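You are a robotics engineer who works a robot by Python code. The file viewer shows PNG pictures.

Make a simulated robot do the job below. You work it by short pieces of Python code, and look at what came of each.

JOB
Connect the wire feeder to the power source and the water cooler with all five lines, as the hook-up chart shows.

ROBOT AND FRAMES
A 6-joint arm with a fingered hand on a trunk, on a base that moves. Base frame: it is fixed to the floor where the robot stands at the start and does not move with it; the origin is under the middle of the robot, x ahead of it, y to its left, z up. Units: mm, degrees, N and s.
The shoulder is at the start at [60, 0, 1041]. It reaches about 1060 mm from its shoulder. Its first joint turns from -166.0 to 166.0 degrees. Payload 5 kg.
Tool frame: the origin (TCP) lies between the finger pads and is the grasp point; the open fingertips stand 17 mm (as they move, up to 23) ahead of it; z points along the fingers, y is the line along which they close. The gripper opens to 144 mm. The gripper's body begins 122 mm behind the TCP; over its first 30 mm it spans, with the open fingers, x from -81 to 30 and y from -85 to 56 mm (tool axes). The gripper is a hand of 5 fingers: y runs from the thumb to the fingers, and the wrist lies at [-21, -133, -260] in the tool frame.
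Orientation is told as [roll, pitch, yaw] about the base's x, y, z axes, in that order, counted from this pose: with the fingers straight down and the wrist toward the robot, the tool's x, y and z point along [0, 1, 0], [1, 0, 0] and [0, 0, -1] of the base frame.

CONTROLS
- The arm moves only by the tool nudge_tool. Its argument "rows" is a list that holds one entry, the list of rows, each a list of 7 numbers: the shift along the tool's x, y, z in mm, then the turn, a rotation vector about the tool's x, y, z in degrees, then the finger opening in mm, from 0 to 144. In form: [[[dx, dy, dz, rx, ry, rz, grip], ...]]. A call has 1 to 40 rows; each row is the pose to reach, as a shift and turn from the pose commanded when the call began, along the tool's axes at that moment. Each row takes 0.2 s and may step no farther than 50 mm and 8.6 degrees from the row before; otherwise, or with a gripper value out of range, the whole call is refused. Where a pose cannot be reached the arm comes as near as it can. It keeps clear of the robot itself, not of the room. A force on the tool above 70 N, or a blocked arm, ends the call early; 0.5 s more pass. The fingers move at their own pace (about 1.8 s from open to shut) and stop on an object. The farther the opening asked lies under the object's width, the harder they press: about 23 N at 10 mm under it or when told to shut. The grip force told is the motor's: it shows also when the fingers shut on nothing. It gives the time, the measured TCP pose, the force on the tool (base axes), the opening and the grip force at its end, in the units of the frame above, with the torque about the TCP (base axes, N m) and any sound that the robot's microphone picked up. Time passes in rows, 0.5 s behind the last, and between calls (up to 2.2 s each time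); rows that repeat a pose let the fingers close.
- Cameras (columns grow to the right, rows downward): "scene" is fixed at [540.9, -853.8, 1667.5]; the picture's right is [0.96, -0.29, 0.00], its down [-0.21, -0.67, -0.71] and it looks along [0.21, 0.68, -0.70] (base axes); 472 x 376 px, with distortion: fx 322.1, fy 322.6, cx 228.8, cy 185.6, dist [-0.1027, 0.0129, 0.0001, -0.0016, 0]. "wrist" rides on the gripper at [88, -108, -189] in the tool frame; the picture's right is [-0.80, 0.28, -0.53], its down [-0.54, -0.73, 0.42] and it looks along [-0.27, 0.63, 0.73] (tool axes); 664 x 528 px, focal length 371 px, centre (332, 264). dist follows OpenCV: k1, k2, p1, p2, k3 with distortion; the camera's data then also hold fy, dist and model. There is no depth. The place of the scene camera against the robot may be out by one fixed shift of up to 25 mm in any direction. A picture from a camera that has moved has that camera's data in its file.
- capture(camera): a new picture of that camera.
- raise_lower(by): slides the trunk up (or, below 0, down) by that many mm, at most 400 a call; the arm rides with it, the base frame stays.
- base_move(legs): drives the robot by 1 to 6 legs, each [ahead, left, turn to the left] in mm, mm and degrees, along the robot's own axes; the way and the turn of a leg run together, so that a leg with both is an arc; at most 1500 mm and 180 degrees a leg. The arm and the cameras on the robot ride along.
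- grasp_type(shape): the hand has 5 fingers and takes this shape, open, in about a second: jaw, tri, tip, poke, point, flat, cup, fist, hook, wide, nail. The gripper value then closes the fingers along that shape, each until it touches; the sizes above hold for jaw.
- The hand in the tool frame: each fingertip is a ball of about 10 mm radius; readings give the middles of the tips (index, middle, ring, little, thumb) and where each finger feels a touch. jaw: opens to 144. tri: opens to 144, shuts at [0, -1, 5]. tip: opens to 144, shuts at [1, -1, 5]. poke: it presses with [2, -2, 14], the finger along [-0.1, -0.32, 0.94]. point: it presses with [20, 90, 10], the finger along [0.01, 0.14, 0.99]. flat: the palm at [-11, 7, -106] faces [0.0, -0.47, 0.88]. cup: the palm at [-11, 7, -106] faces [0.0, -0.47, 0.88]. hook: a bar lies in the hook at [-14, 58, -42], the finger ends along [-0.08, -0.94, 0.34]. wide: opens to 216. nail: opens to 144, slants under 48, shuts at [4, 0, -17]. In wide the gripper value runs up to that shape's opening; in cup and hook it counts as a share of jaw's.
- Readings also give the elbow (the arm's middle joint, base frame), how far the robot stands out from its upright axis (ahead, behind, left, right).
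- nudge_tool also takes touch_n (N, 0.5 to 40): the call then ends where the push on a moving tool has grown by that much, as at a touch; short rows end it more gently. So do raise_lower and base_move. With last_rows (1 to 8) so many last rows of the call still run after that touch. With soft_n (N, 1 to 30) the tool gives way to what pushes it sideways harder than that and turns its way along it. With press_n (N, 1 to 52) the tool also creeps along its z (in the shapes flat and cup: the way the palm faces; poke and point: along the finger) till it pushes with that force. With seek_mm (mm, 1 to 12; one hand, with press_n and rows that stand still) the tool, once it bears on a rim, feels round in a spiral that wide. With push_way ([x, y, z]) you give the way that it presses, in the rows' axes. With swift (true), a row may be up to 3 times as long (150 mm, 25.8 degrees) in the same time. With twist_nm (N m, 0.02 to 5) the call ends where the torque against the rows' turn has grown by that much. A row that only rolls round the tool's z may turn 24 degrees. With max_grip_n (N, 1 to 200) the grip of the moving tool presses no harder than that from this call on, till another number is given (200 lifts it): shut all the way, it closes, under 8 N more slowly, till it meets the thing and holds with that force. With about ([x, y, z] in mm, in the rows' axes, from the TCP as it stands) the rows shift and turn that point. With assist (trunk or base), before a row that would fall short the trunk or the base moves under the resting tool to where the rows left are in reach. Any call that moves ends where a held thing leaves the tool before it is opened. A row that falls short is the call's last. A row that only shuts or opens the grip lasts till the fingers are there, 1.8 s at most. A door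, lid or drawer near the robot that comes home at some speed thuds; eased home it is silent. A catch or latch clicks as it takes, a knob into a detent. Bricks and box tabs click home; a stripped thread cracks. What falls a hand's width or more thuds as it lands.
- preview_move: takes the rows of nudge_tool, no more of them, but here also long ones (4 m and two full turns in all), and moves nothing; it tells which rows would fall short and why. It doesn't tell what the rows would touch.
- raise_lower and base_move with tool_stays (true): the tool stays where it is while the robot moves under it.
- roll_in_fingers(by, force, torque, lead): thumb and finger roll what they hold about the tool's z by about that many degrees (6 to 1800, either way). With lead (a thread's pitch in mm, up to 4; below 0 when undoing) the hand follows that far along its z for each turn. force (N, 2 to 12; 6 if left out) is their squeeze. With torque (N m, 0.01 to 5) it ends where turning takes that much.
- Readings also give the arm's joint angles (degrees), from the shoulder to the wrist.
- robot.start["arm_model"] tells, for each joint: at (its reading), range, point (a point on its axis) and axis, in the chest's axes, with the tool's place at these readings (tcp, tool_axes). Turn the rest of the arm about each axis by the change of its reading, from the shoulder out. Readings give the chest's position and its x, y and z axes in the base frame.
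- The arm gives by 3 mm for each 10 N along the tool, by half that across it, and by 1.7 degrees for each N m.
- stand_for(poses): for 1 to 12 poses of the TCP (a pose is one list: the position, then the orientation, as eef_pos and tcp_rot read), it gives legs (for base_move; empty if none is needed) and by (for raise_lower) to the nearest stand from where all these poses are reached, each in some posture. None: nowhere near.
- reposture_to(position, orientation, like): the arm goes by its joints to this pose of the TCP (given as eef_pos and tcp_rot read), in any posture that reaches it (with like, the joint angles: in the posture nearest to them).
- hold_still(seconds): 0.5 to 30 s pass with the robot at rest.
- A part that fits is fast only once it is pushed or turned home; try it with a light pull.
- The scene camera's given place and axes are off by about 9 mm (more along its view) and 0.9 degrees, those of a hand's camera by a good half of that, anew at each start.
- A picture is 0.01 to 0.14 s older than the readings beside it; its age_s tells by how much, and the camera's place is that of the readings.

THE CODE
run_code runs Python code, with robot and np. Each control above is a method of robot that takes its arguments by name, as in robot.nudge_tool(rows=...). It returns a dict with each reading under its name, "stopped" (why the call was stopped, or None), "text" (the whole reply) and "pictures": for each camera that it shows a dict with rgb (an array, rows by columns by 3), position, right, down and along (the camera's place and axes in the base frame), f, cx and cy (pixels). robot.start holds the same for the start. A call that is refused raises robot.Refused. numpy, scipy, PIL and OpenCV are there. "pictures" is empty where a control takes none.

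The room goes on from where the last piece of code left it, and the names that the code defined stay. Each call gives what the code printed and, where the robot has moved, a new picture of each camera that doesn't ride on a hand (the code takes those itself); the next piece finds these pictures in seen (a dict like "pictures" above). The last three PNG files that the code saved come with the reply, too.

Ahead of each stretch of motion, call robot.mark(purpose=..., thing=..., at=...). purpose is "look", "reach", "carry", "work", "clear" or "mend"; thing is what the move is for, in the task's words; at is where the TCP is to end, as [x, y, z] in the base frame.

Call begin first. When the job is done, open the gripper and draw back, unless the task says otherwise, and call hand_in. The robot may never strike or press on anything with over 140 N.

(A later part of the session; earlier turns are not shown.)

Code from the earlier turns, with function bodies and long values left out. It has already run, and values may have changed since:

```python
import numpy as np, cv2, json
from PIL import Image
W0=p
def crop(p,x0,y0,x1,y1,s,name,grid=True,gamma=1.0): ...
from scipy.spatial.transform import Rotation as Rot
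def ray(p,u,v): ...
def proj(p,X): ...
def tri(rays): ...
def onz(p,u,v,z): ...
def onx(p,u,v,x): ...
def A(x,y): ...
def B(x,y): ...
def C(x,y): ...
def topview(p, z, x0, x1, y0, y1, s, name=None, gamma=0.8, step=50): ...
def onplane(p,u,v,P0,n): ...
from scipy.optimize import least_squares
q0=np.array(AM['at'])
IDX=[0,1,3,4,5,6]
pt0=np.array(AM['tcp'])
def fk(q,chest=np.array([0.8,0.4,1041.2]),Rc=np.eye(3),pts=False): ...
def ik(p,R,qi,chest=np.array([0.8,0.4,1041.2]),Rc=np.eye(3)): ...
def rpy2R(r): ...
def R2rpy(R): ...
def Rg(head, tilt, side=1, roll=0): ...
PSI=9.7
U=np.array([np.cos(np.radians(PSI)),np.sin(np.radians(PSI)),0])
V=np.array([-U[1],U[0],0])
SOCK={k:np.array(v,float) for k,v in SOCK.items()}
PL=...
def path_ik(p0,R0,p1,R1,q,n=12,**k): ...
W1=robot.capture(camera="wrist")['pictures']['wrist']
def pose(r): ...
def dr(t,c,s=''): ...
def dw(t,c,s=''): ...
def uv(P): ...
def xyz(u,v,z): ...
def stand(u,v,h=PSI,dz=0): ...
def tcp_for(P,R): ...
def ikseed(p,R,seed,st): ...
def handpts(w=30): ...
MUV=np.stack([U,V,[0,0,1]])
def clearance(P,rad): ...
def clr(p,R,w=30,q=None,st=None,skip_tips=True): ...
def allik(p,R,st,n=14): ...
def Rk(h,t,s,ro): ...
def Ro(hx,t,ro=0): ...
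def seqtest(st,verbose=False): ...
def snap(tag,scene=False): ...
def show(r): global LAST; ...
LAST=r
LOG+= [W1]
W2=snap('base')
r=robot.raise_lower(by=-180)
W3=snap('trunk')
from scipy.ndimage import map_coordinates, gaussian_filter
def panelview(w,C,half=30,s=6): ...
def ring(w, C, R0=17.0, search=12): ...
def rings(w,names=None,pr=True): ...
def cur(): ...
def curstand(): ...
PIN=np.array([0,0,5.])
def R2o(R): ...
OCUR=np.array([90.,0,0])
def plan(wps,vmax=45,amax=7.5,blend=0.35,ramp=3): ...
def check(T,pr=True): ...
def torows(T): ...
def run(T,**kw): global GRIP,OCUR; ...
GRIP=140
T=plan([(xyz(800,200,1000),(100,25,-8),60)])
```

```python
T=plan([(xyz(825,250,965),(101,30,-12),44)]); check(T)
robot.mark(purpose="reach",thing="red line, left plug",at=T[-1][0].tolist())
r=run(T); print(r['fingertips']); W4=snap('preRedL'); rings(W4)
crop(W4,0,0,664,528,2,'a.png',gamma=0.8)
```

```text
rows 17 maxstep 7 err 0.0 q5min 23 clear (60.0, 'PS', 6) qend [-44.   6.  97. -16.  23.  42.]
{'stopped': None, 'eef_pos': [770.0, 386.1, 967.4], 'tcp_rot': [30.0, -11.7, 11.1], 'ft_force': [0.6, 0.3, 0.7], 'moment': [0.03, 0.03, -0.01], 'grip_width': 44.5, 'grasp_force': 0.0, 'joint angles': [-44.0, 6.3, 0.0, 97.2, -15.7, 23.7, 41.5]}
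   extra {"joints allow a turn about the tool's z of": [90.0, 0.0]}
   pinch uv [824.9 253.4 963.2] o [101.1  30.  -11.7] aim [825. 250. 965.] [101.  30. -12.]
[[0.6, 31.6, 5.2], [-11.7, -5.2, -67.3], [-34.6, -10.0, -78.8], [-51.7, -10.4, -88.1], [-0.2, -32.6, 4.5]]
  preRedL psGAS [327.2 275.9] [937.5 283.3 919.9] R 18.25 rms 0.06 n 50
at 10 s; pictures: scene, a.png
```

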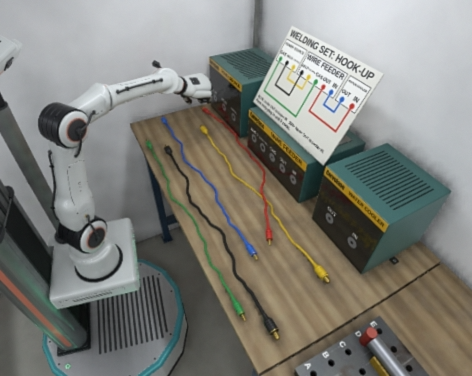

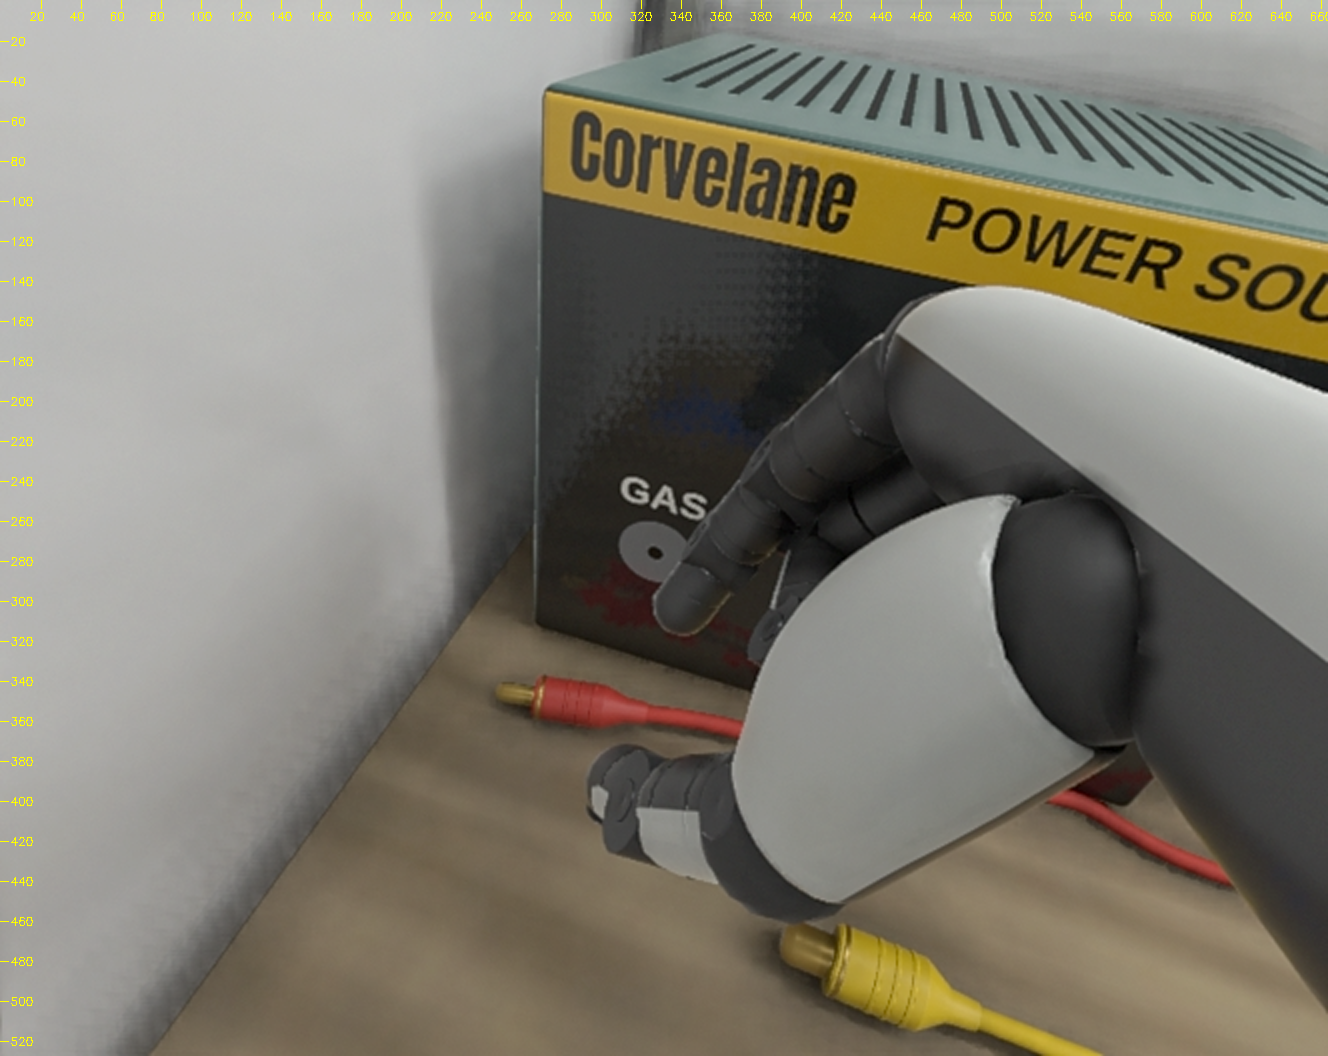

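```python
def ring(w,C,R0=17.5,search=12):
    g=w['rgb'].astype(float).min(2); H,Wd=g.shape
    ang=np.linspace(0,2*np.pi,72,endpoint=False); D=np.outer(np.cos(ang),V)+np.outer(np.sin(ang),[0,0,1.])
    def samp(P):
        m=proj(w,P.reshape(-1,3)); return map_coordinates(g,[m[:,1],m[:,0]],order=1,cval=np.nan).reshape(P.shape[:-1])
    best=None
    for a in np.arange(-search,search+.1,1.5):
        for b in np.arange(-search,search+.1,1.5):
            c=C+a*V+np.array([0,0,b]); sc=np.nansum(np.clip(samp(c+D*(R0-2.5))-samp(c+D*(R0+2.5)),-30,40))
            if best is None or sc>best[0]: best=(sc,c)
    c=best[1];R=R0
    for it in range(3):
        rr=np.arange(R-4,R+4.01,0.2); I=samp(c+D[:,None,:]*rr[None,:,None]); pts=[]
        for i in range(len(ang)):
            x=I[i]
            if np.isnan(x).any(): continue
            hi,lo=x[:6].mean(),x[-6:].mean()
            if hi-lo<20: continue
            k=np.argmax(x<(hi+lo)/2)
            if k==0: continue
            e=rr[k-1]+0.2*(x[k-1]-(hi+lo)/2)/(x[k-1]-x[k]); pts.append([e*np.cos(ang[i]),e*np.sin(ang[i])])
        if len(pts)<20: return None
        pts=np.array(pts); s=least_squares(lambda x:np.linalg.norm(pts-x[:2],axis=1)-x[2],[0,0,R],loss='cauchy',f_scale=0.3)
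        ok=np.abs(s.fun)<0.7; edge=proj(w,c+np.outer(pts[ok,0],V)+np.outer(pts[ok,1],[0,0,1.]))
        c=c+s.x[0]*V+np.array([0,0,s.x[1]]);R=s.x[2]
    return dict(px=proj(w,c),C=c,R=R,rms=float(np.median(np.abs(s.fun))),n=int(ok.sum()),edge=edge)
for w in LOG:
    if 'raw' not in w: w['raw']={k:np.array(w[k],float) for k in ('position','right','down','along')}
    rings(w,pr=False)
    p,R=pose(w['r']); print(w['tag'],R.T@(w['raw']['position']-p),np.round(R.T@w['raw']['right'],4).tolist(),np.round(R.T@w['raw']['along'],4).tolist(),w['f'],w['cx'],w['cy'])
NAMES=list(SOCK)
def cam(w,he,d=None):
    Rc=np.stack([w['raw'][k] for k in ('right','down','along')],1); uu,_,vv=np.linalg.svd(Rc); Rc=uu@vv
    pos=w['raw']['position']+Rc@he[:3]; Rn=Rc@Rot.from_rotvec(np.radians(he[3:6])).as_matrix()
    if d is not None: pos=pos+d[:3]; Rn=Rot.from_rotvec(np.radians(d[3:6])).as_matrix()@Rn
    return pos,Rn
def BA(L,pr=True,sp=1.2,sr=0.12):
    L=[w for w in L if w.get('rings')]; n=len(L)
    x0=np.r_[np.zeros(6),937,PSI,924,17.5,[SOCK[k]@V for k in NAMES],np.zeros(6*n)]
    def f(x):
        he=x[:6];u0,psi,zs,R=x[6:10];vs=x[10:20];res=[he[:3]/3.,he[3:]/0.35,(vs-x0[10:20])/30]
        Uu=np.array([np.cos(np.radians(psi)),np.sin(np.radians(psi)),0]);Vv=np.array([-Uu[1],Uu[0],0])
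        for i,w in enumerate(L):
            d=x[20+6*i:26+6*i]; res+= [d[:3]/sp,d[3:]/sr]; pos,Rn=cam(w,he,d)
            for k,g in w['rings'].items():
                e=g['edge'][::3]; D=np.c_[(e[:,0]-w['cx']+PXO)/w['f'],(e[:,1]-w['cy']+PXO)/w['f'],np.ones(len(e))]@Rn.T
                t=(u0-pos@Uu)/(D@Uu); P=pos+D*t[:,None]
                res.append((np.hypot(P@Vv-vs[NAMES.index(k)],P[:,2]-zs)-R)/(0.35*t/w['f']*1.5))
        return np.concatenate(res)
    s=least_squares(f,x0,loss='soft_l1',f_scale=2); x=s.x
    sd=np.sqrt(np.diag(np.linalg.inv(s.jac.T@s.jac)))
    if pr:
        print('he',np.round(x[:6],2).tolist(),'sd',np.round(sd[:6],2).tolist()); print('u,psi,z,R',np.round(x[6:10],2).tolist(),np.round(sd[6:10],2).tolist()); print('v',x[10:20],'cost',round(s.cost),len(s.fun))
        for i,w in enumerate(L[-6:]): print('  ',w['tag'],np.round(x[20+6*(i+max(0,n-6)):26+6*(i+max(0,n-6))],2).tolist())
    return x,L
PXO=0.5
x,L=BA(LOG)
crop(W4,230,310,390,390,8,'a.png',gamma=0.7); crop(W4,380,440,520,528,8,'b.png',gamma=0.8)
```

```text
tip [  87.5 -108.7 -189.1] [-0.7968, 0.2845, -0.5329] [-0.2646, 0.6287, 0.7313] 371.4 332.0 264.0
base [  87.2 -108.4 -188.6] [-0.7958, 0.2846, -0.5345] [-0.2675, 0.6266, 0.7319] 371.4 332.0 264.0
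trunk [  86.7 -108.8 -188.8] [-0.7962, 0.2845, -0.534] [-0.2686, 0.6247, 0.7332] 371.4 332.0 264.0
preRedL [  87.9 -109.  -189.2] [-0.7964, 0.2823, -0.5348] [-0.2687, 0.6273, 0.7311] 371.4 332.0 264.0
he [-1.05, -0.29, 0.28, 0.16, 0.14, 0.06] sd [2.75, 2.84, 2.95, 0.21, 0.17, 0.14]
u,psi,z,R [929.43, 10.14, 930.68, 17.25] [3.94, 0.18, 3.82, 0.11]
v [ 274.1  187.    97.   -72.7 -137.9 -202.9 -268.  -333.1 -523.3 -623.4] cost 13 482
   tip [-0.78, -0.4, -0.39, -0.05, 0.06, -0.02]
   base [-0.33, -0.37, -0.18, 0.01, -0.0, -0.04]
   trunk [0.75, 0.87, 0.37, 0.03, -0.05, 0.04]
   preRedL [0.34, 0.09, 0.2, 0.01, -0.03, 0.0]
at 10 s; pictures: a.png, b.png
```

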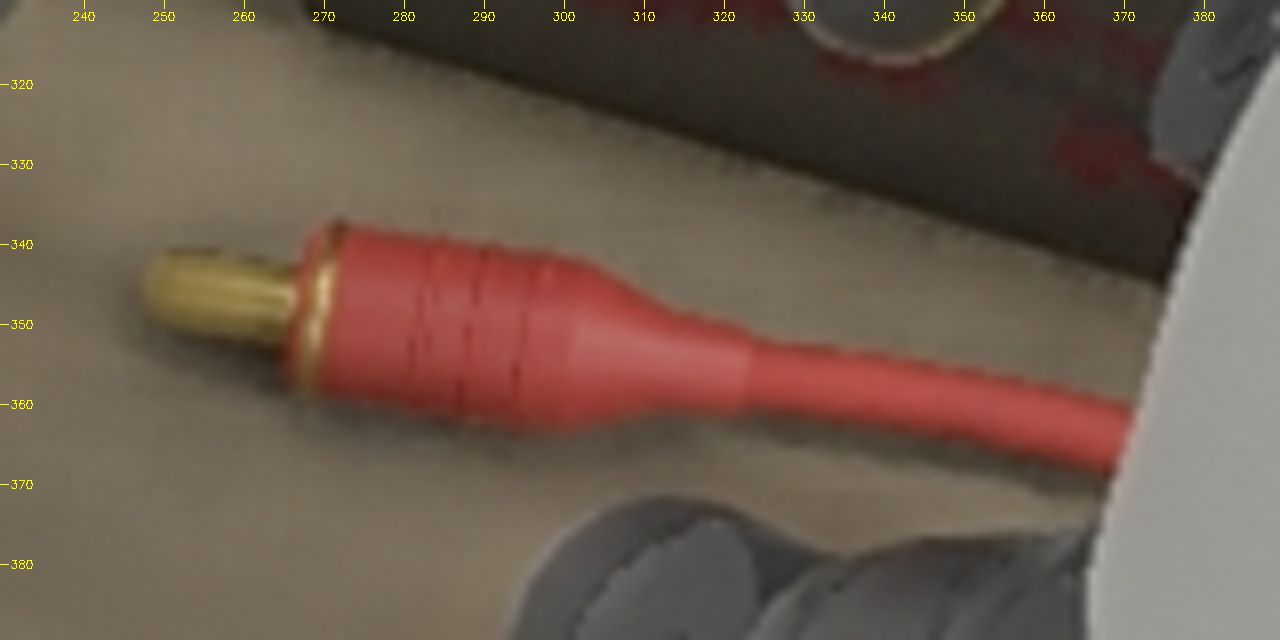

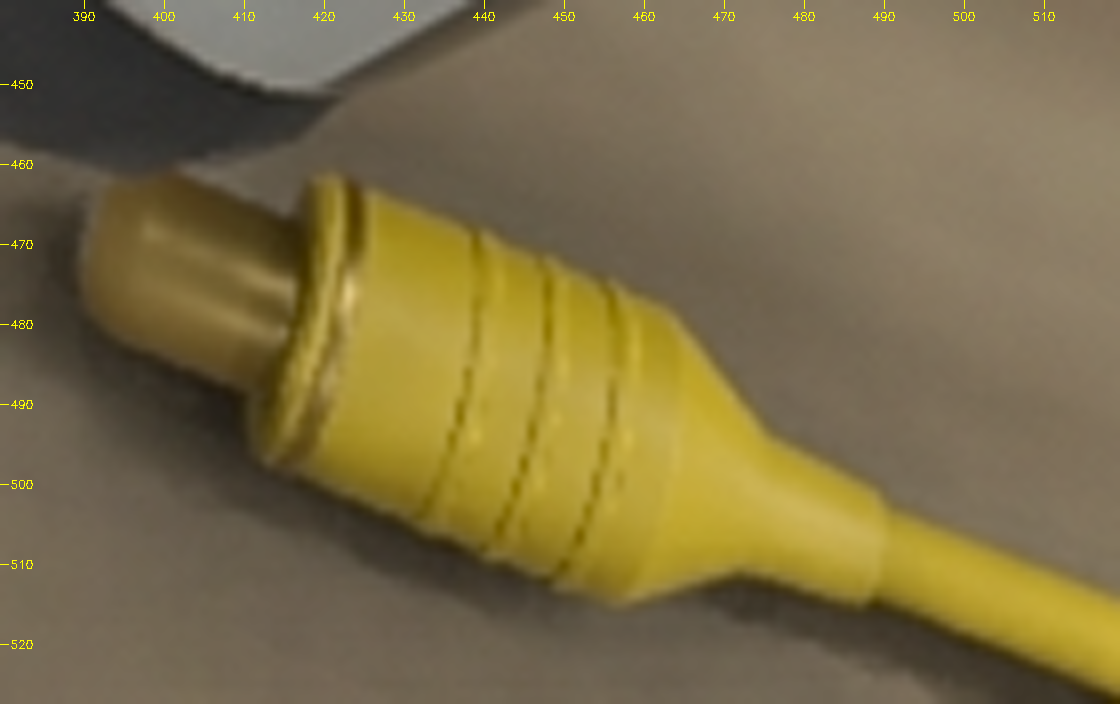

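```python
def applyBA(x,L):
    global PSI,U,V,MUV,HE,UP,ZS
    Vo=V.copy(); HE=x[:6].copy(); UP,PSI,ZS=x[6:9]
    U=np.array([np.cos(np.radians(PSI)),np.sin(np.radians(PSI)),0]); V=np.array([-U[1],U[0],0]); MUV=np.stack([U,V,[0,0,1]])
    for k,v in zip(NAMES,x[10:20]): SOCK[k]=xyz(UP,v,ZS)
    for w in LOG: fix(w)
    for i,w in enumerate(L): fix(w,x[20+6*i:26+6*i])
def fix(w,d=None):
    if 'raw' not in w: w['raw']={k:np.array(w[k],float) for k in ('position','right','down','along')}
    pos,Rn=cam(w,HE,d); w['position']=pos; w['right'],w['down'],w['along']=Rn.T; w['cx']=331.5; w['cy']=263.5
PXO=0; 
def snap(tag):
    r=robot.capture(camera="wrist"); w=r['pictures']['wrist']; w['tag']=tag; w['r']=LAST; LOG.append(w); fix(w); return w
applyBA(x,L)
def onpanel(w,u,v): return uv(onplane(w,u,v,xyz(UP,0,0),U))
h=lambda x,y:(x/2-.5,y/2-.5)
print('W1 fBR',onpanel(W1,*h(649,439)),'fBL',onpanel(W1,*h(321,265)),'psBR',onpanel(W1,*h(247,223)))
print('W2 fBR',onpanel(W2,*h(451,517)),'cBL',onpanel(W2,*h(529,549)),'cBR',onpanel(W2,*h(738,640)))
print('W3 fBR',onpanel(W3,*h(535,402)),'cBL',onpanel(W3,*h(627,449)),'cTL',onpanel(W3,*h(853,226)),'fTR',onpanel(W3,*h(672,213)))
print('W4 psBL',onpanel(W4,*h(536,623)),'psTL',onpanel(W4,*h(545,92)),'psBR',onpanel(W4,*h(1122,806)))
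for z in (856,859):
    print('wall',uv(onz(W4,*h(150,1056),z)),uv(onz(W4,*h(530,530),z)))
c8=lambda x0,y0,x,y:(x0+x/8-.5,y0+y/8-.5)
for nm,px in dict(tip=(140,285),front=(310,307),rear=(572,345),tail=(752,376),top=(450,236),bot=(435,418),pintop=(230,251),pinbot=(225,339)).items(): print('red',nm,uv(onz(W4,*c8(230,310,*px),868)))
for nm,px in dict(tip=(78,240),front=(305,320),rear=(655,460),tail=(878,552),top=(520,245),bot=(430,522),pintop=(230,190),pinbot=(185,365)).items(): print('yel',nm,uv(onz(W4,*c8(380,440,*px),871)))
def overlay(w,pts,x0,y0,x1,y1,s,name,gamma=0.75,lines=()):
    crop(w,x0,y0,x1,y1,s,name,gamma=gamma); im=np.array(Image.open(name))
    f=lambda P:tuple(int(round(t)) for t in (proj(w,P)-[x0,y0]+.5)*s)
    for P,c,rad in pts:
        d=(P-w['position'])@w['along']; cv2.circle(im,f(P),max(2,int(rad*w['f']/d*s)),c,1); cv2.circle(im,f(P),2,c,-1)
    for a,b,c in lines: cv2.line(im,f(a),f(b),c,1)
    Image.fromarray(im).save(name)
p,R=cur(); overlay(W4,[(p+R@np.array(t),(0,255,0),10) for t in np.array(LAST['fingertips'])[[0,4]]],270,250,420,440,6,'a.png',0.6)
```

```text
W1 fBR [ 929.4 -379.2  862.6] fBL [929.4 -26.7 860.8] psBR [929.4  37.8 863.5]
W2 fBR [ 929.4 -381.3  861.1] cBL [ 929.4 -453.9  864.1] cBR [ 929.4 -687.   864.2]
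W3 fBR [ 929.4 -381.1  861.1] cBL [ 929.4 -453.8  861.8] cTL [ 929.4 -455.7 1083.9] fTR [ 929.4 -379.6 1034.4]
W4 psBL [929.4 331.1 861.5] psTL [ 929.4  331.9 1104.8] psBR [929.4  36.5 859. ]
wall [717.5 368.1 856. ] [1004.   367.9  856. ]
wall [717.1 366.7 859. ] [1000.6  366.4  859. ]
red tip [877.  328.5 868. ]
red front [881.3 309.3 868. ]
red rear [887.4 279.3 868. ]
red tail [890.9 258.4 868. ]
red top [897.  298.2 868. ]
red bot [872.3 290.2 868. ]
red pintop [885.3 321.1 868. ]
red pinbot [873.6 316.3 868. ]
yel tip [811.  183.9 871. ]
yel front [811.  163.1 871. ]
yel rear [809.7 131.8 871. ]
yel tail [808.7 112.6 871. ]
yel top [824.2 144.3 871. ]
yel bot [798.2 150.9 871. ]
yel pintop [820.1 171.  871. ]
yel pinbot [803.7 173.1 871. ]
at 10 s; pictures: a.png
```

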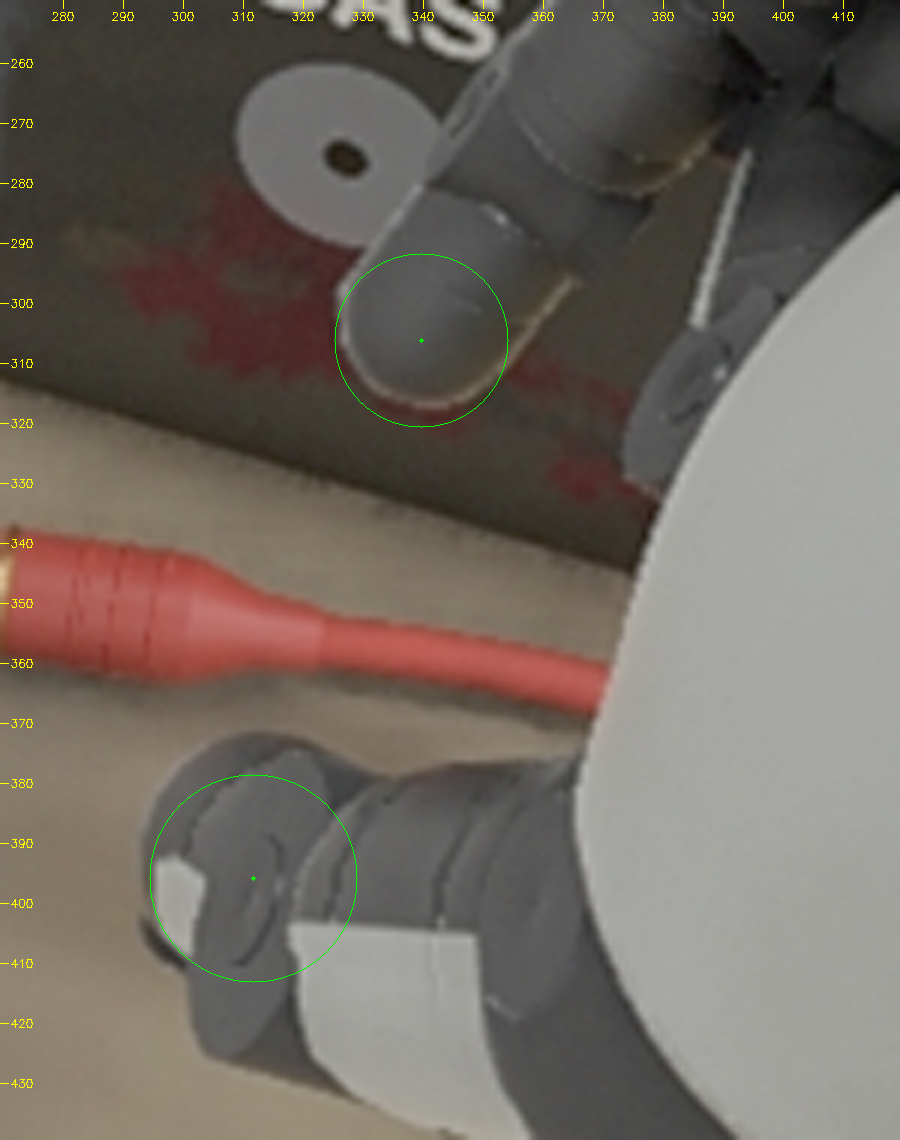

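```python
ZT=861.0
def ontool(w,u,v,axis,val):
    p,R=pose(w['r']); o,d=ray(w,u,v); o=R.T@(o-p); d=R.T@d; return o+d*(val-o[axis])/d[axis]
crop(W4,310,130,480,340,5,'a.png',gamma=0.55); crop(W2,310,130,480,340,5,'b.png',gamma=0.55)
for xx in (3,8,13):
    print(xx,[ontool(W4,*px,0,xx) for px in [(340,303),(361,275),(392,232),(445,190)]])
    print(xx,[ontool(W2,*px,0,xx) for px in [(356,256),(372,245),(398,222),(447,188)]])
PROF={'s':np.array([[19,0],[18.2,2.6],[16.5,4.0],[14.5,4.5],[0,4.5],[0,10],[-30,10],[-40,5.5],[-51,4.6]]),
      'b':np.array([[20,0],[19.2,4],[17,6.5],[14,7.5],[0,7.5],[0,12.5],[-31,12.5],[-40,6.5],[-51,5]])}
def drawplug(w,F,a,prof,x0,y0,x1,y1,s,name,gamma=0.7,extra=()):
    crop(w,x0,y0,x1,y1,s,name,gamma=gamma); im=np.array(Image.open(name))
    f=lambda P:np.round((proj(w,P)-[x0,y0]+.5)*s).astype(np.int32)
    d=F-w['position']; n=np.cross(a,d); n/=np.linalg.norm(n); m=np.cross(a,n)
    if m@d>0: m=-m
    for sg in (1,-1): cv2.polylines(im,[f(F+np.outer(prof[:,0],a)+sg*np.outer(prof[:,1],n))],False,(0,255,255),1)
    th=np.linspace(0,np.pi,20); rb=prof[5,1]
    for ss in (-2,-12,-18,-24): cv2.polylines(im,[f(F+ss*a+rb*(np.outer(np.cos(th),n)+np.outer(np.sin(th),m)))],False,(255,255,255),1)
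    for P in extra: cv2.drawMarker(im,tuple(int(t) for t in f(P)),(0,255,0),cv2.MARKER_CROSS,10,1)
    Image.fromarray(im).save(name)
def tableplug(w,tip,tail,prof):
    z=ZT+prof[5,1]; A_=onz(w,*tip,z);B_=onz(w,*tail,z); a=(A_-B_);Ln=np.linalg.norm(a);a/=Ln
    F=(A_+B_)/2-a*(prof[0,0]+prof[-1,0])/2; hd=np.degrees(np.arctan2(a[1],a[0])); print('front uv',uv(F),'heading',round(hd,1),'len',round(Ln,1)); return F,a,hd
F,a,hd=tableplug(W4,c8(230,310,140,285),c8(230,310,752,376),PROF['s']); drawplug(W4,F,a,PROF['s'],235,320,345,380,11,'c.png')
```

```text
3 [array([ 3. , 31. ,  1.1]), array([  3. ,  46.7, -16.6]), array([  3. ,  71.1, -41.3]), array([  3. ,  73.8, -86.8])]
3 [array([ 3. , 72.7, -0.1]), array([  3. ,  71.3, -19.8]), array([  3. ,  75.5, -45.8]), array([  3. ,  72. , -88.1])]
8 [array([  8. ,  22.9, -10. ]), array([  8. ,  37.6, -26.6]), array([  8. ,  60.7, -49.9]), array([  8. ,  63.2, -92.8])]
8 [array([  8. ,  62. , -11.2]), array([  8. ,  60.7, -29.7]), array([  8. ,  64.7, -54.2]), array([  8. ,  61.4, -94. ])]
13 [array([ 13. ,  14.7, -21. ]), array([ 13. ,  28.6, -36.6]), array([ 13. ,  50.2, -58.5]), array([ 13. ,  52.5, -98.7])]
13 [array([ 13. ,  51.3, -22.2]), array([ 13. ,  50.1, -39.6]), array([ 13. ,  53.8, -62.6]), array([ 13. ,  50.7, -99.9])]
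front uv [878.6 308.4 871. ] heading 111.3 len 70.7
at 10 s; pictures: a.png, b.png, c.png
```

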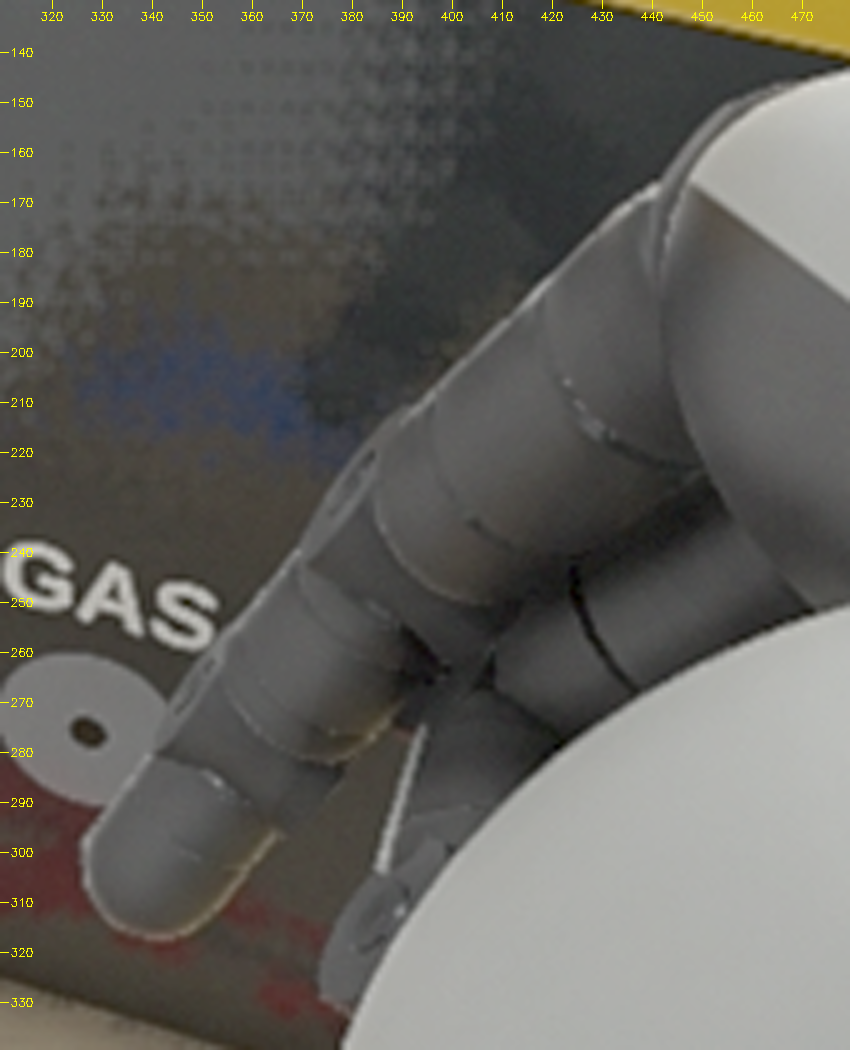

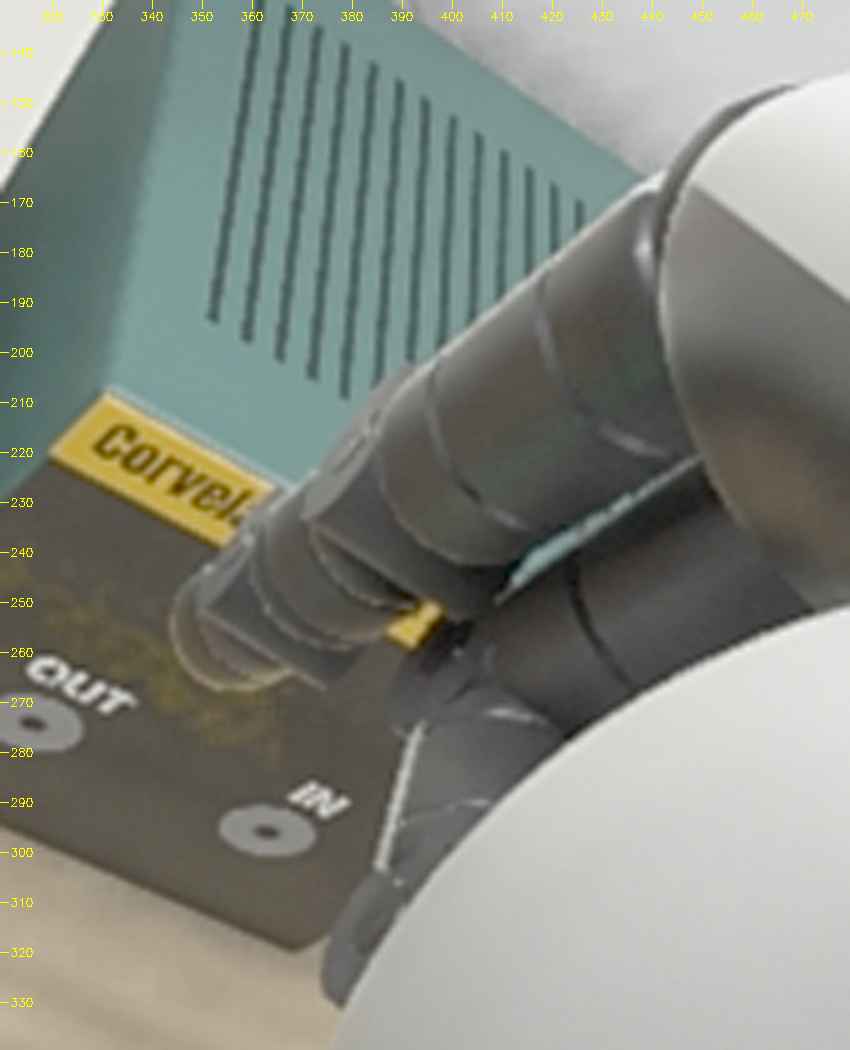

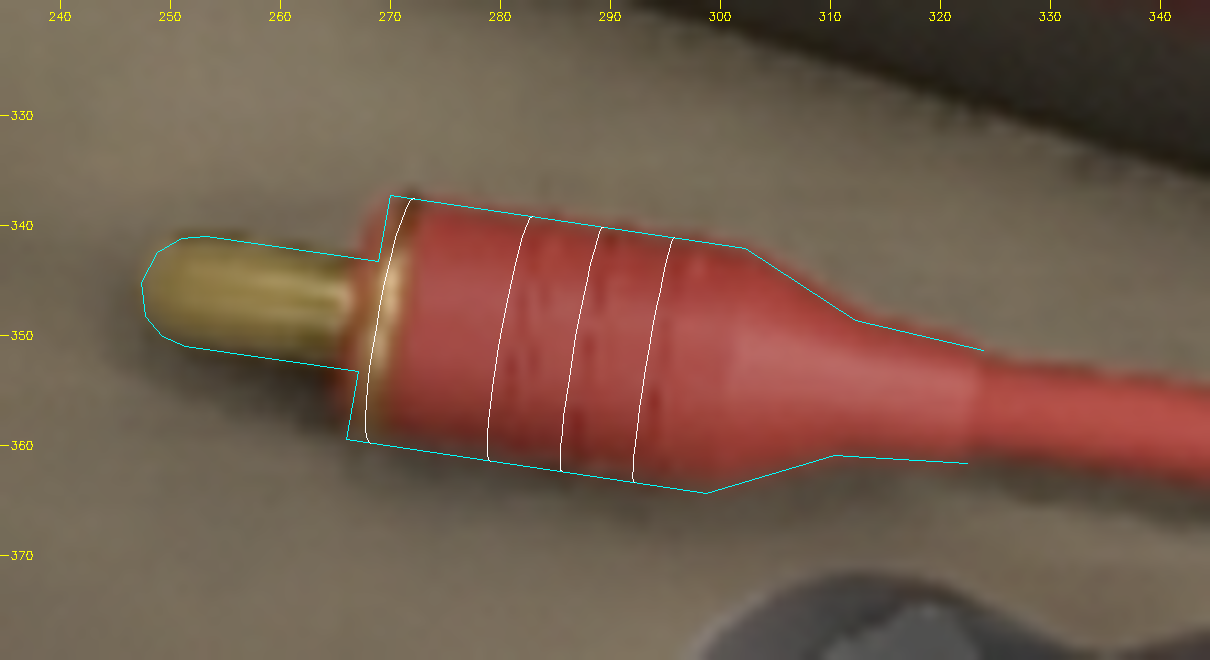

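```python
BOX={'table':([540,-1600,800],[1180,366,ZT]),'feeder':([UP,-381,850],[1180,-26,1035]),'PS':([UP,36,850],[1180,332,1105]),'cooler':([UP,-688,850],[1180,-454,1084]),'wall':([-1000,366,0],[1300,500,2500]),'fixture':([600,-1300,850],[900,-800,970])}
CH0=np.array([963,-412,1038.])
def handpts(w=30):
    h=w/2+9
    return np.array([[0,-h,4,10],[2,-h-8,-20,11],[3,-h*.5-32,-50,13],[5,-58,-100,28],[1,h,5,10],[4,h*.68+23,-18,10.5],[8,60+w*.035,-50,10.5],[12,48,-100,14],
    [-15,47,-38,11],[-14,15,-32,11],[-39,44,-53,11],[-38,12,-52,10],[-62,33,-67,11],[-57,8,-68,10],[-20,25,-135,33],[-55,20,-125,27],[-20,-20,-165,42],[-21,-70,-177,45],[-21,-105,-223,50],[-21,-133,-260,65],[88,-108,-189,25]],float)
UPV=np.array([0,0,1.])
o=(104,30,-2); R=Ro(*o); Pp=F-19*a; G=Pp+R[:,1]*(24-61); G[2]=ZT+13; print(uv(G))
T=plan([(G+UPV*32,o,110)]); check(T); print(clr(G-R@PIN,R,110))
robot.mark(purpose="reach",thing="red line, left plug",at=(G-R@PIN).tolist())
r=run(T); print(r['fingertips']); w=snap('aboveRedL'); rings(w)
crop(w,150,180,450,480,4,'a.png',gamma=0.7)
```

```text
[845.4 287.3 874. ]
rows 5 maxstep 5 err 0.0 q5min 25 clear (7.0, 'PS', 5) qend [-43.  18.  86.  -3.  32.  27.]
(7.0, 'PS', 5)
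{'stopped': None, 'eef_pos': [781.6, 427.6, 909.5], 'tcp_rot': [29.9, -2.3, 14.1], 'ft_force': [0.8, 0.4, 0.7], 'moment': [-0.02, 0.02, 0.0], 'grip_width': 109.8, 'grasp_force': 0.0, 'joint angles': [-43.5, 18.0, 0.0, 86.5, -3.2, 31.9, 27.6]}
   extra {"joints allow a turn about the tool's z of": [70.0, 0.0]}
   pinch uv [844.7 285.8 905.2] o [104.1  29.9  -2.3] aim [845.4 287.3 906. ] [104.  30.  -2.]
[[-1.0, 64.0, 5.7], [-11.7, -5.2, -67.3], [-34.6, -10.0, -78.8], [-51.7, -10.4, -88.1], [0.7, -66.8, 3.6]]
at 12 s; pictures: scene, a.png
```

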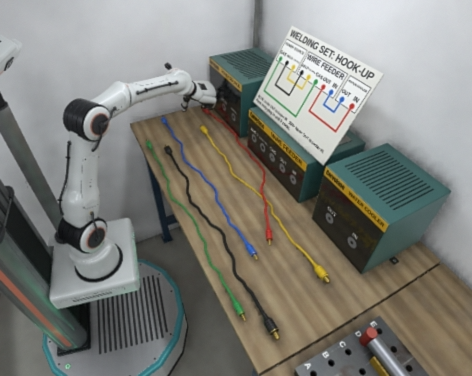

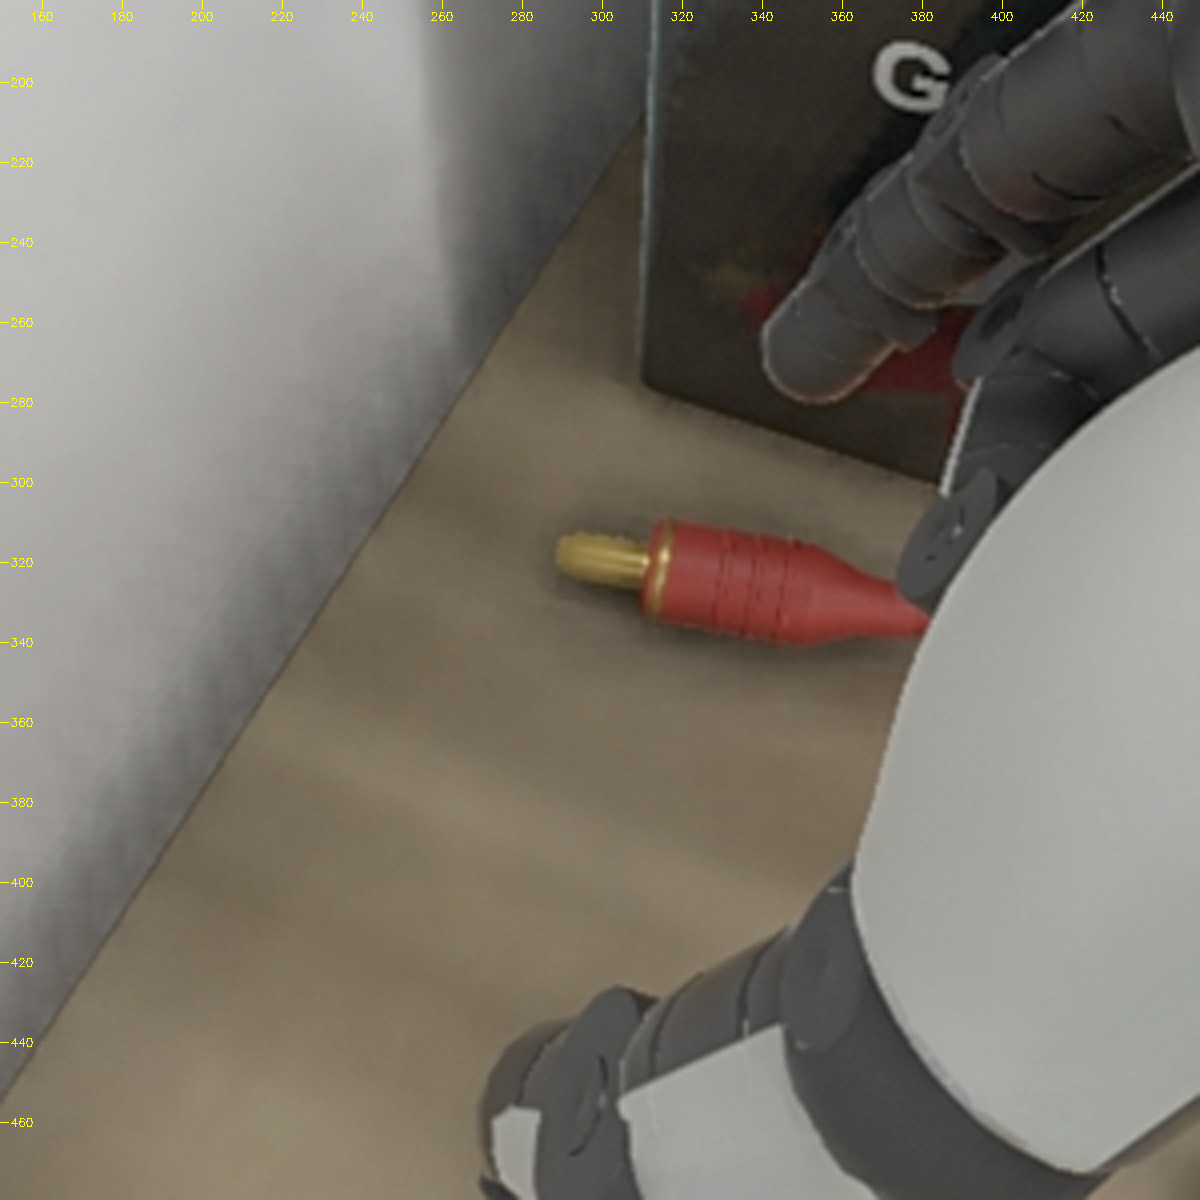

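```python
c4=lambda x0,y0,x,y:(x0+x/4-.5,y0+y/4-.5)
tip=c4(150,180,555,553)
print('tip tri',*(lambda X,e:(uv(X),e))(*tri([ray(w,*tip),ray(W4,*c8(230,310,140,285))])))
print('corner tri',*(lambda X,e:(uv(X),e))(*tri([ray(w,*c4(150,180,644,384)),ray(W4,*h(536,623))])))
print('tip on z',uv(onz(w,*tip,871)),'rear',uv(onz(w,*c4(150,180,808,595),871)),'corner',uv(onz(w,*c4(150,180,644,384),861)),uv(onz(w,*c4(150,180,940,487),861)))
p,R=cur(); ft=[p+R@np.array(t) for t in np.array(LAST['fingertips'])[[0,4]]]; print([uv(t) for t in ft],[proj(w,t) for t in ft])
drawplug(w,F,a,PROF['s'],275,250,405,360,9,'a.png',extra=[ft[0],ft[0]*[1,1,0]+[0,0,871]])
```

```text
tip tri [873.4 326.5 873.2] [0.1549864307248814, 0.154986430724817]
corner tri [918.8 326.7 873.6] [0.043095341932371134, 0.04309534193221999]
tip on z [874.9 327.  871. ] rear [885.  279.1 871. ] corner [928.7 330.3 861. ] [927.7 262.2 861. ]
[array([908.5, 289.7, 906.6]), array([778. , 281.1, 904. ])] [array([353.4, 272. ]), array([290.5, 458.7])]
at 12 s; pictures: a.png
```

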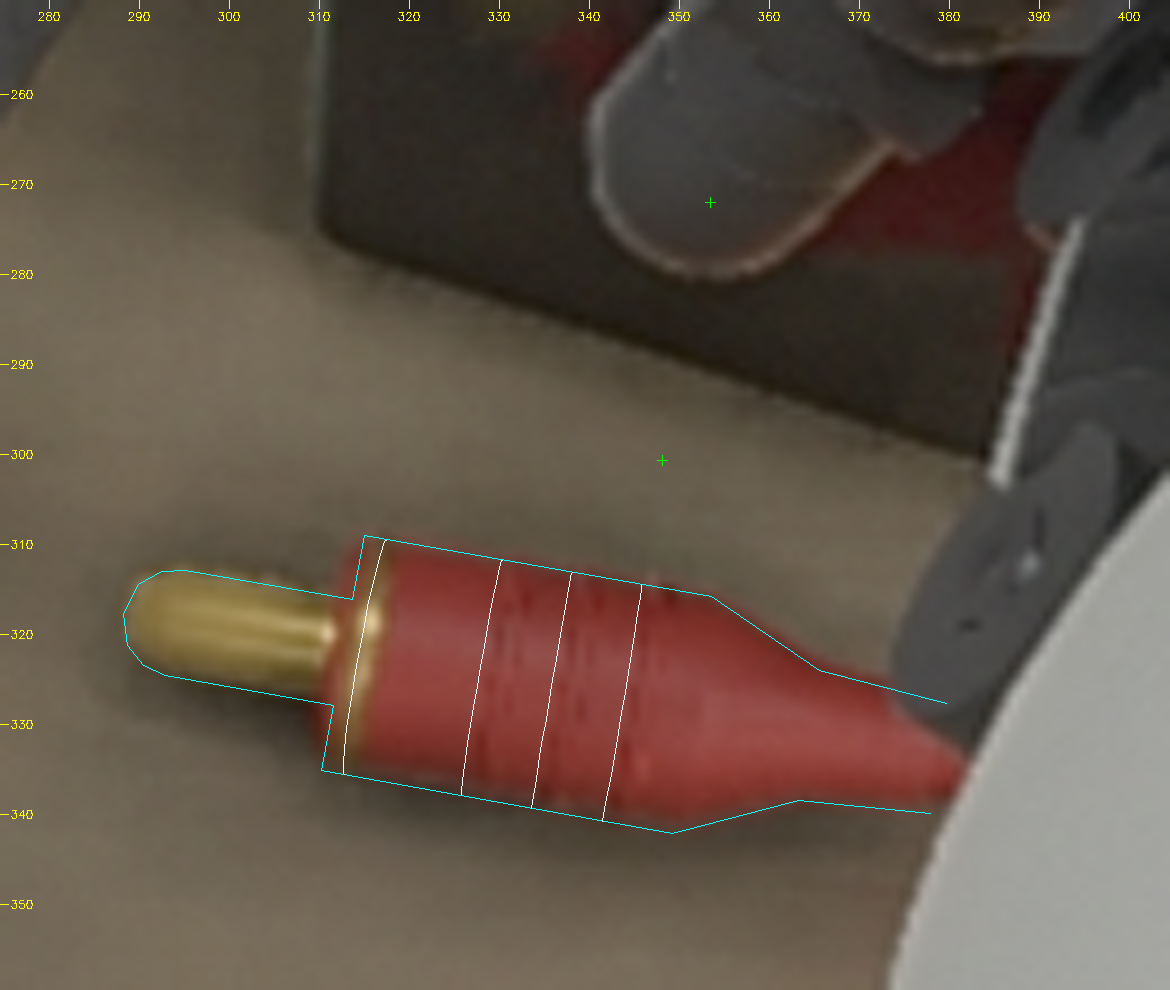

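```python
def line(d,n,g=None,R1=None):
    p,R=cur(); g=GRIP if g is None else g; o=R2o(R); d=np.array(d,float)
    return [(p+d*(i+1)/n,R,g,o) for i in range(n)]
def steps(dirv,ds,g=None):
    p,R=cur(); g=GRIP if g is None else g; o=R2o(R); return [(p+np.array(dirv,float)*s,R,g,o) for s in ds]
T=steps(-UPV,[5,10,15,20,24,27,29,31,33,35,37,39,41])
r=run(T,touch_n=3); print(r['text'])
```

```text
{'stopped': None, 'eef_pos': [781.1, 427.9, 870.8], 'tcp_rot': [29.8, -2.1, 14.1], 'ft_force': [-0.5, 1.3, 0.6], 'moment': [-0.03, 0.0, -0.02], 'grip_width': 109.8, 'grasp_force': 0.0, 'joint angles': [-43.5, 19.2, 0.0, 90.4, -0.5, 26.0, 27.9]}
   extra {"joints allow a turn about the tool's z of": [80.0, 0.0]}
   pinch uv [844.2 286.2 866.5] o [104.1  29.8  -2.1] aim [844.7 285.8 864.2] [104.1  29.9  -2.3]
time_s: 15.3
eef_pos: [781.1, 427.9, 870.8]
tcp_rot: [29.8, -2.1, 14.1]
ft_force: [-0.5, 1.3, 0.6]
moment: [-0.03, 0.0, -0.02]
grip_width: 109.8
grasp_force: 0.0
shape: tip
fingertips: [[-1.0, 64.0, 5.7], [-11.7, -5.2, -67.3], [-34.6, -10.0, -78.8], [-51.7, -10.4, -88.1], [0.7, -66.8, 3.6]]
joint angles: [-43.5, 19.2, 0.0, 90.4, -0.5, 26.0, 27.9]
elbow: [390.2, -22.9, 1182.5]
joints allow a turn about the tool's z of: [80.0, 0.0]
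trunk travel left (down, up): [-270.0, 320.0]
robot x, y, heading: [217.8, -133.1, -0.1]
stands out: [647.0, 319.0, 594.0, 319.0]
chest position: [217.5, -130.4, 860.8]
chest axes: [[1.0, -0.0031, -0.0008], [0.0031, 1.0, -0.0016], [0.0008, 0.0016, 1.0]]
at 15 s; pictures: scene
```

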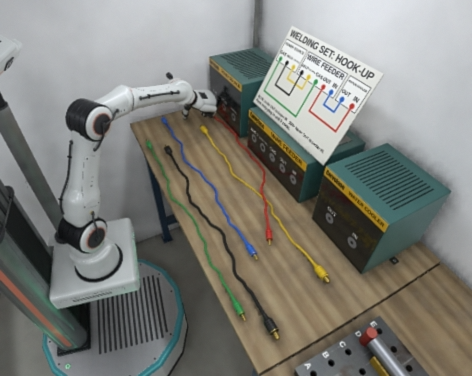

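```python
w5=w; w=snap('lowRedL'); p,R=cur(); ft=[p+R@np.array(t) for t in np.array(LAST['fingertips'])[[0,4]]]
drawplug(w,F,a,PROF['s'],260,230,410,350,8,'a.png',extra=ft); crop(w,150,180,450,528,3,'b.png',gamma=0.7)
```

```text
at 15 s; pictures: a.png, b.png
```

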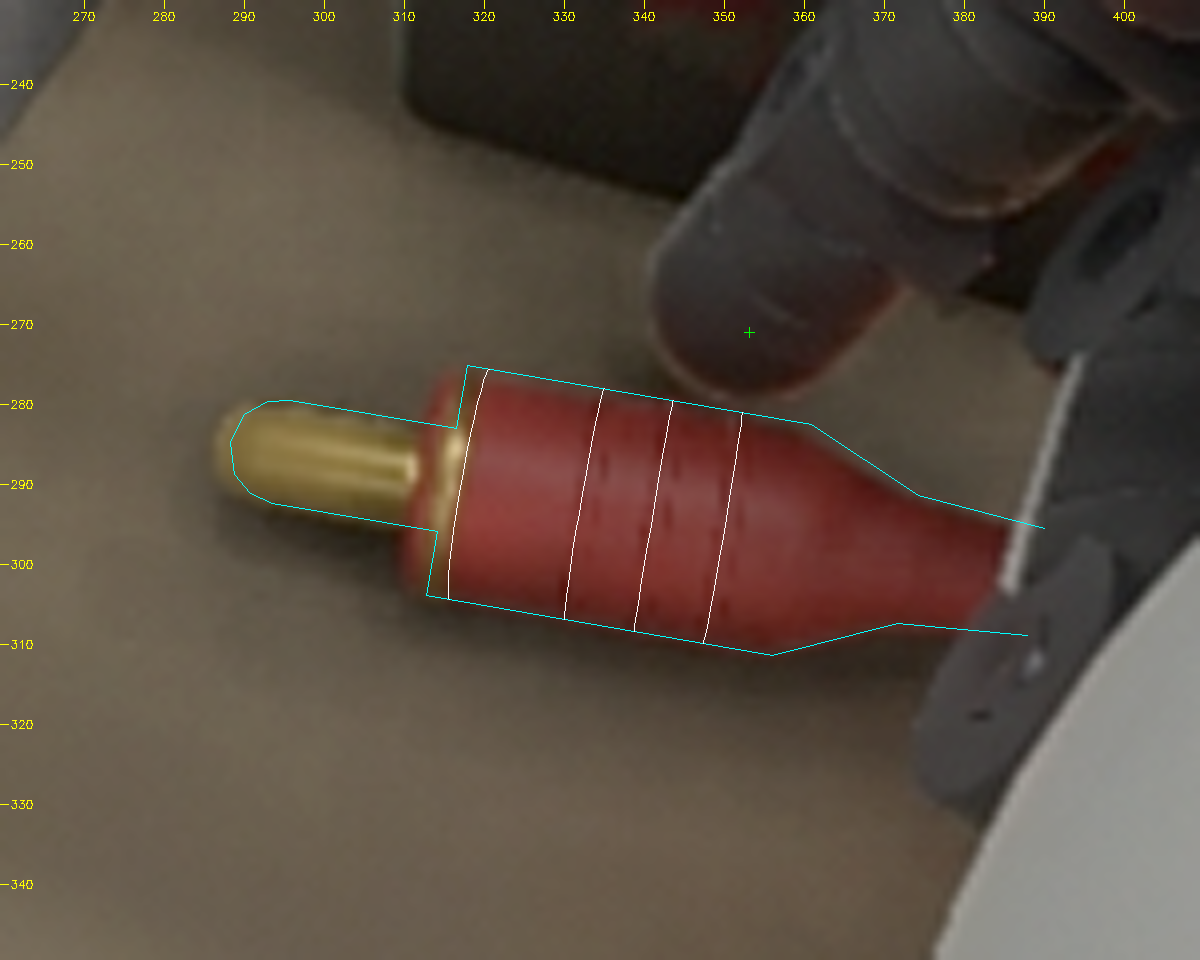

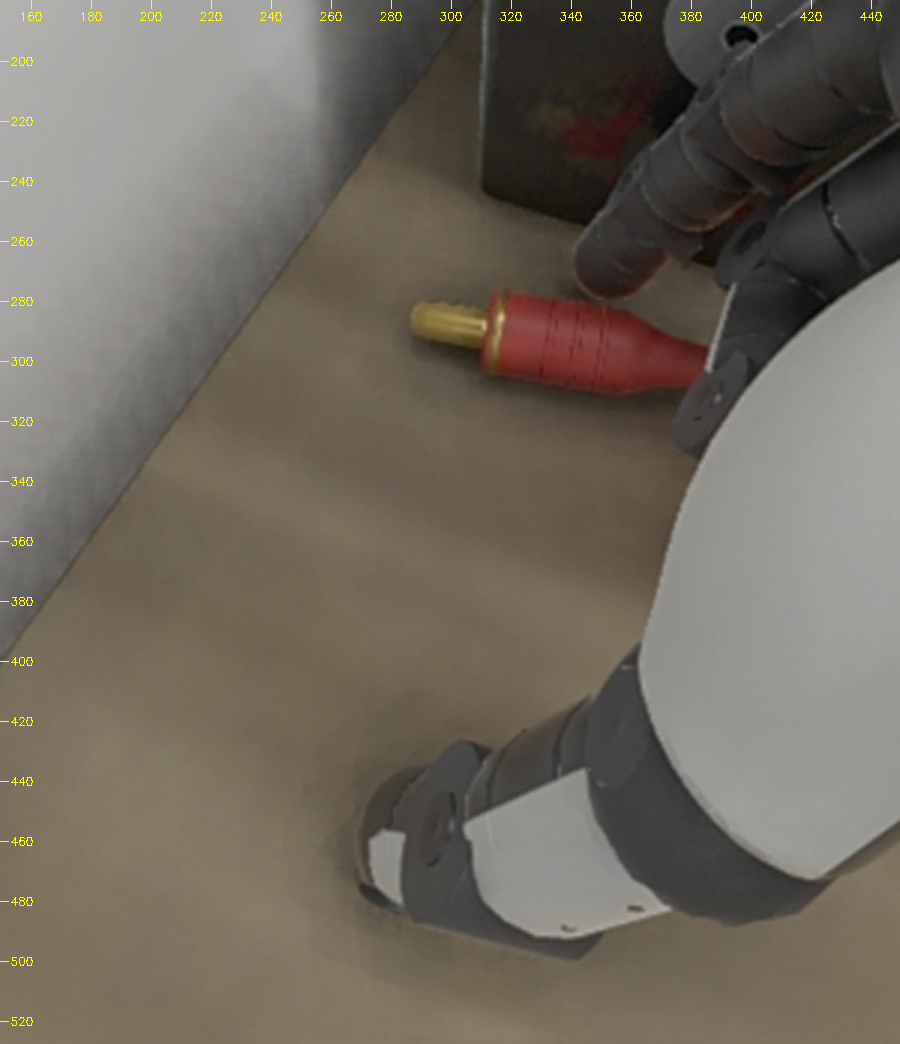

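```python
w6=w
T=steps(-UPV,np.arange(1,13)*1.0)
r=run(T,touch_n=3); print(r['text'])
```

```text
{'stopped': "stopped in row 4: the force on the tool changed by as much as was asked; the commanded pose now lies on the row's line, as far along as the tool got", 'eef_pos': [781.8, 427.8, 870.3], 'tcp_rot': [29.9, -1.9, 13.9], 'ft_force': [-0.4, 0.3, 1.6], 'moment': [0.01, 0.03, -0.01], 'grip_width': 109.7, 'grasp_force': 0.0, 'joint angles': [-43.4, 19.4, 0.0, 90.2, -0.3, 26.2, 27.6]}
   extra {'touch': [None, None, None, None, [-7.8, -73.2, 15.5]], "joints allow a turn about the tool's z of": [80.0, 0.0], 'stopped in row 4': "the force on the tool changed by as much as was asked; the commanded pose now lies on the row's line, as far along as the tool got"}
   pinch uv [844.9 286.  866. ] o [103.9  29.9  -1.9] aim [844.2 286.2 854.5] [104.1  29.8  -2.1]
time_s: 16.5
eef_pos: [781.8, 427.8, 870.3]
tcp_rot: [29.9, -1.9, 13.9]
ft_force: [-0.4, 0.3, 1.6]
moment: [0.01, 0.03, -0.01]
grip_width: 109.7
grasp_force: 0.0
shape: tip
fingertips: [[-1.0, 64.0, 5.7], [-11.7, -5.2, -67.3], [-34.6, -10.0, -78.8], [-51.7, -10.4, -88.1], [0.7, -66.8, 3.6]]
touch: [-, -, -, -, [-7.8, -73.2, 15.5]]
joint angles: [-43.4, 19.4, 0.0, 90.2, -0.3, 26.2, 27.6]
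elbow: [386.6, -27.5, 1182.4]
joints allow a turn about the tool's z of: [80.0, 0.0]
trunk travel left (down, up): [-270.0, 320.0]
robot x, y, heading: [217.8, -133.1, -0.1]
stands out: [647.0, 319.0, 593.0, 319.0]
chest position: [217.5, -130.4, 860.8]
chest axes: [[1.0, -0.0031, -0.0008], [0.0031, 1.0, -0.0016], [0.0008, 0.0016, 1.0]]
stopped in row 4: the force on the tool changed by as much as was asked; the commanded pose now lies on the row's line, as far along as the tool got
at 16 s; pictures: scene
```

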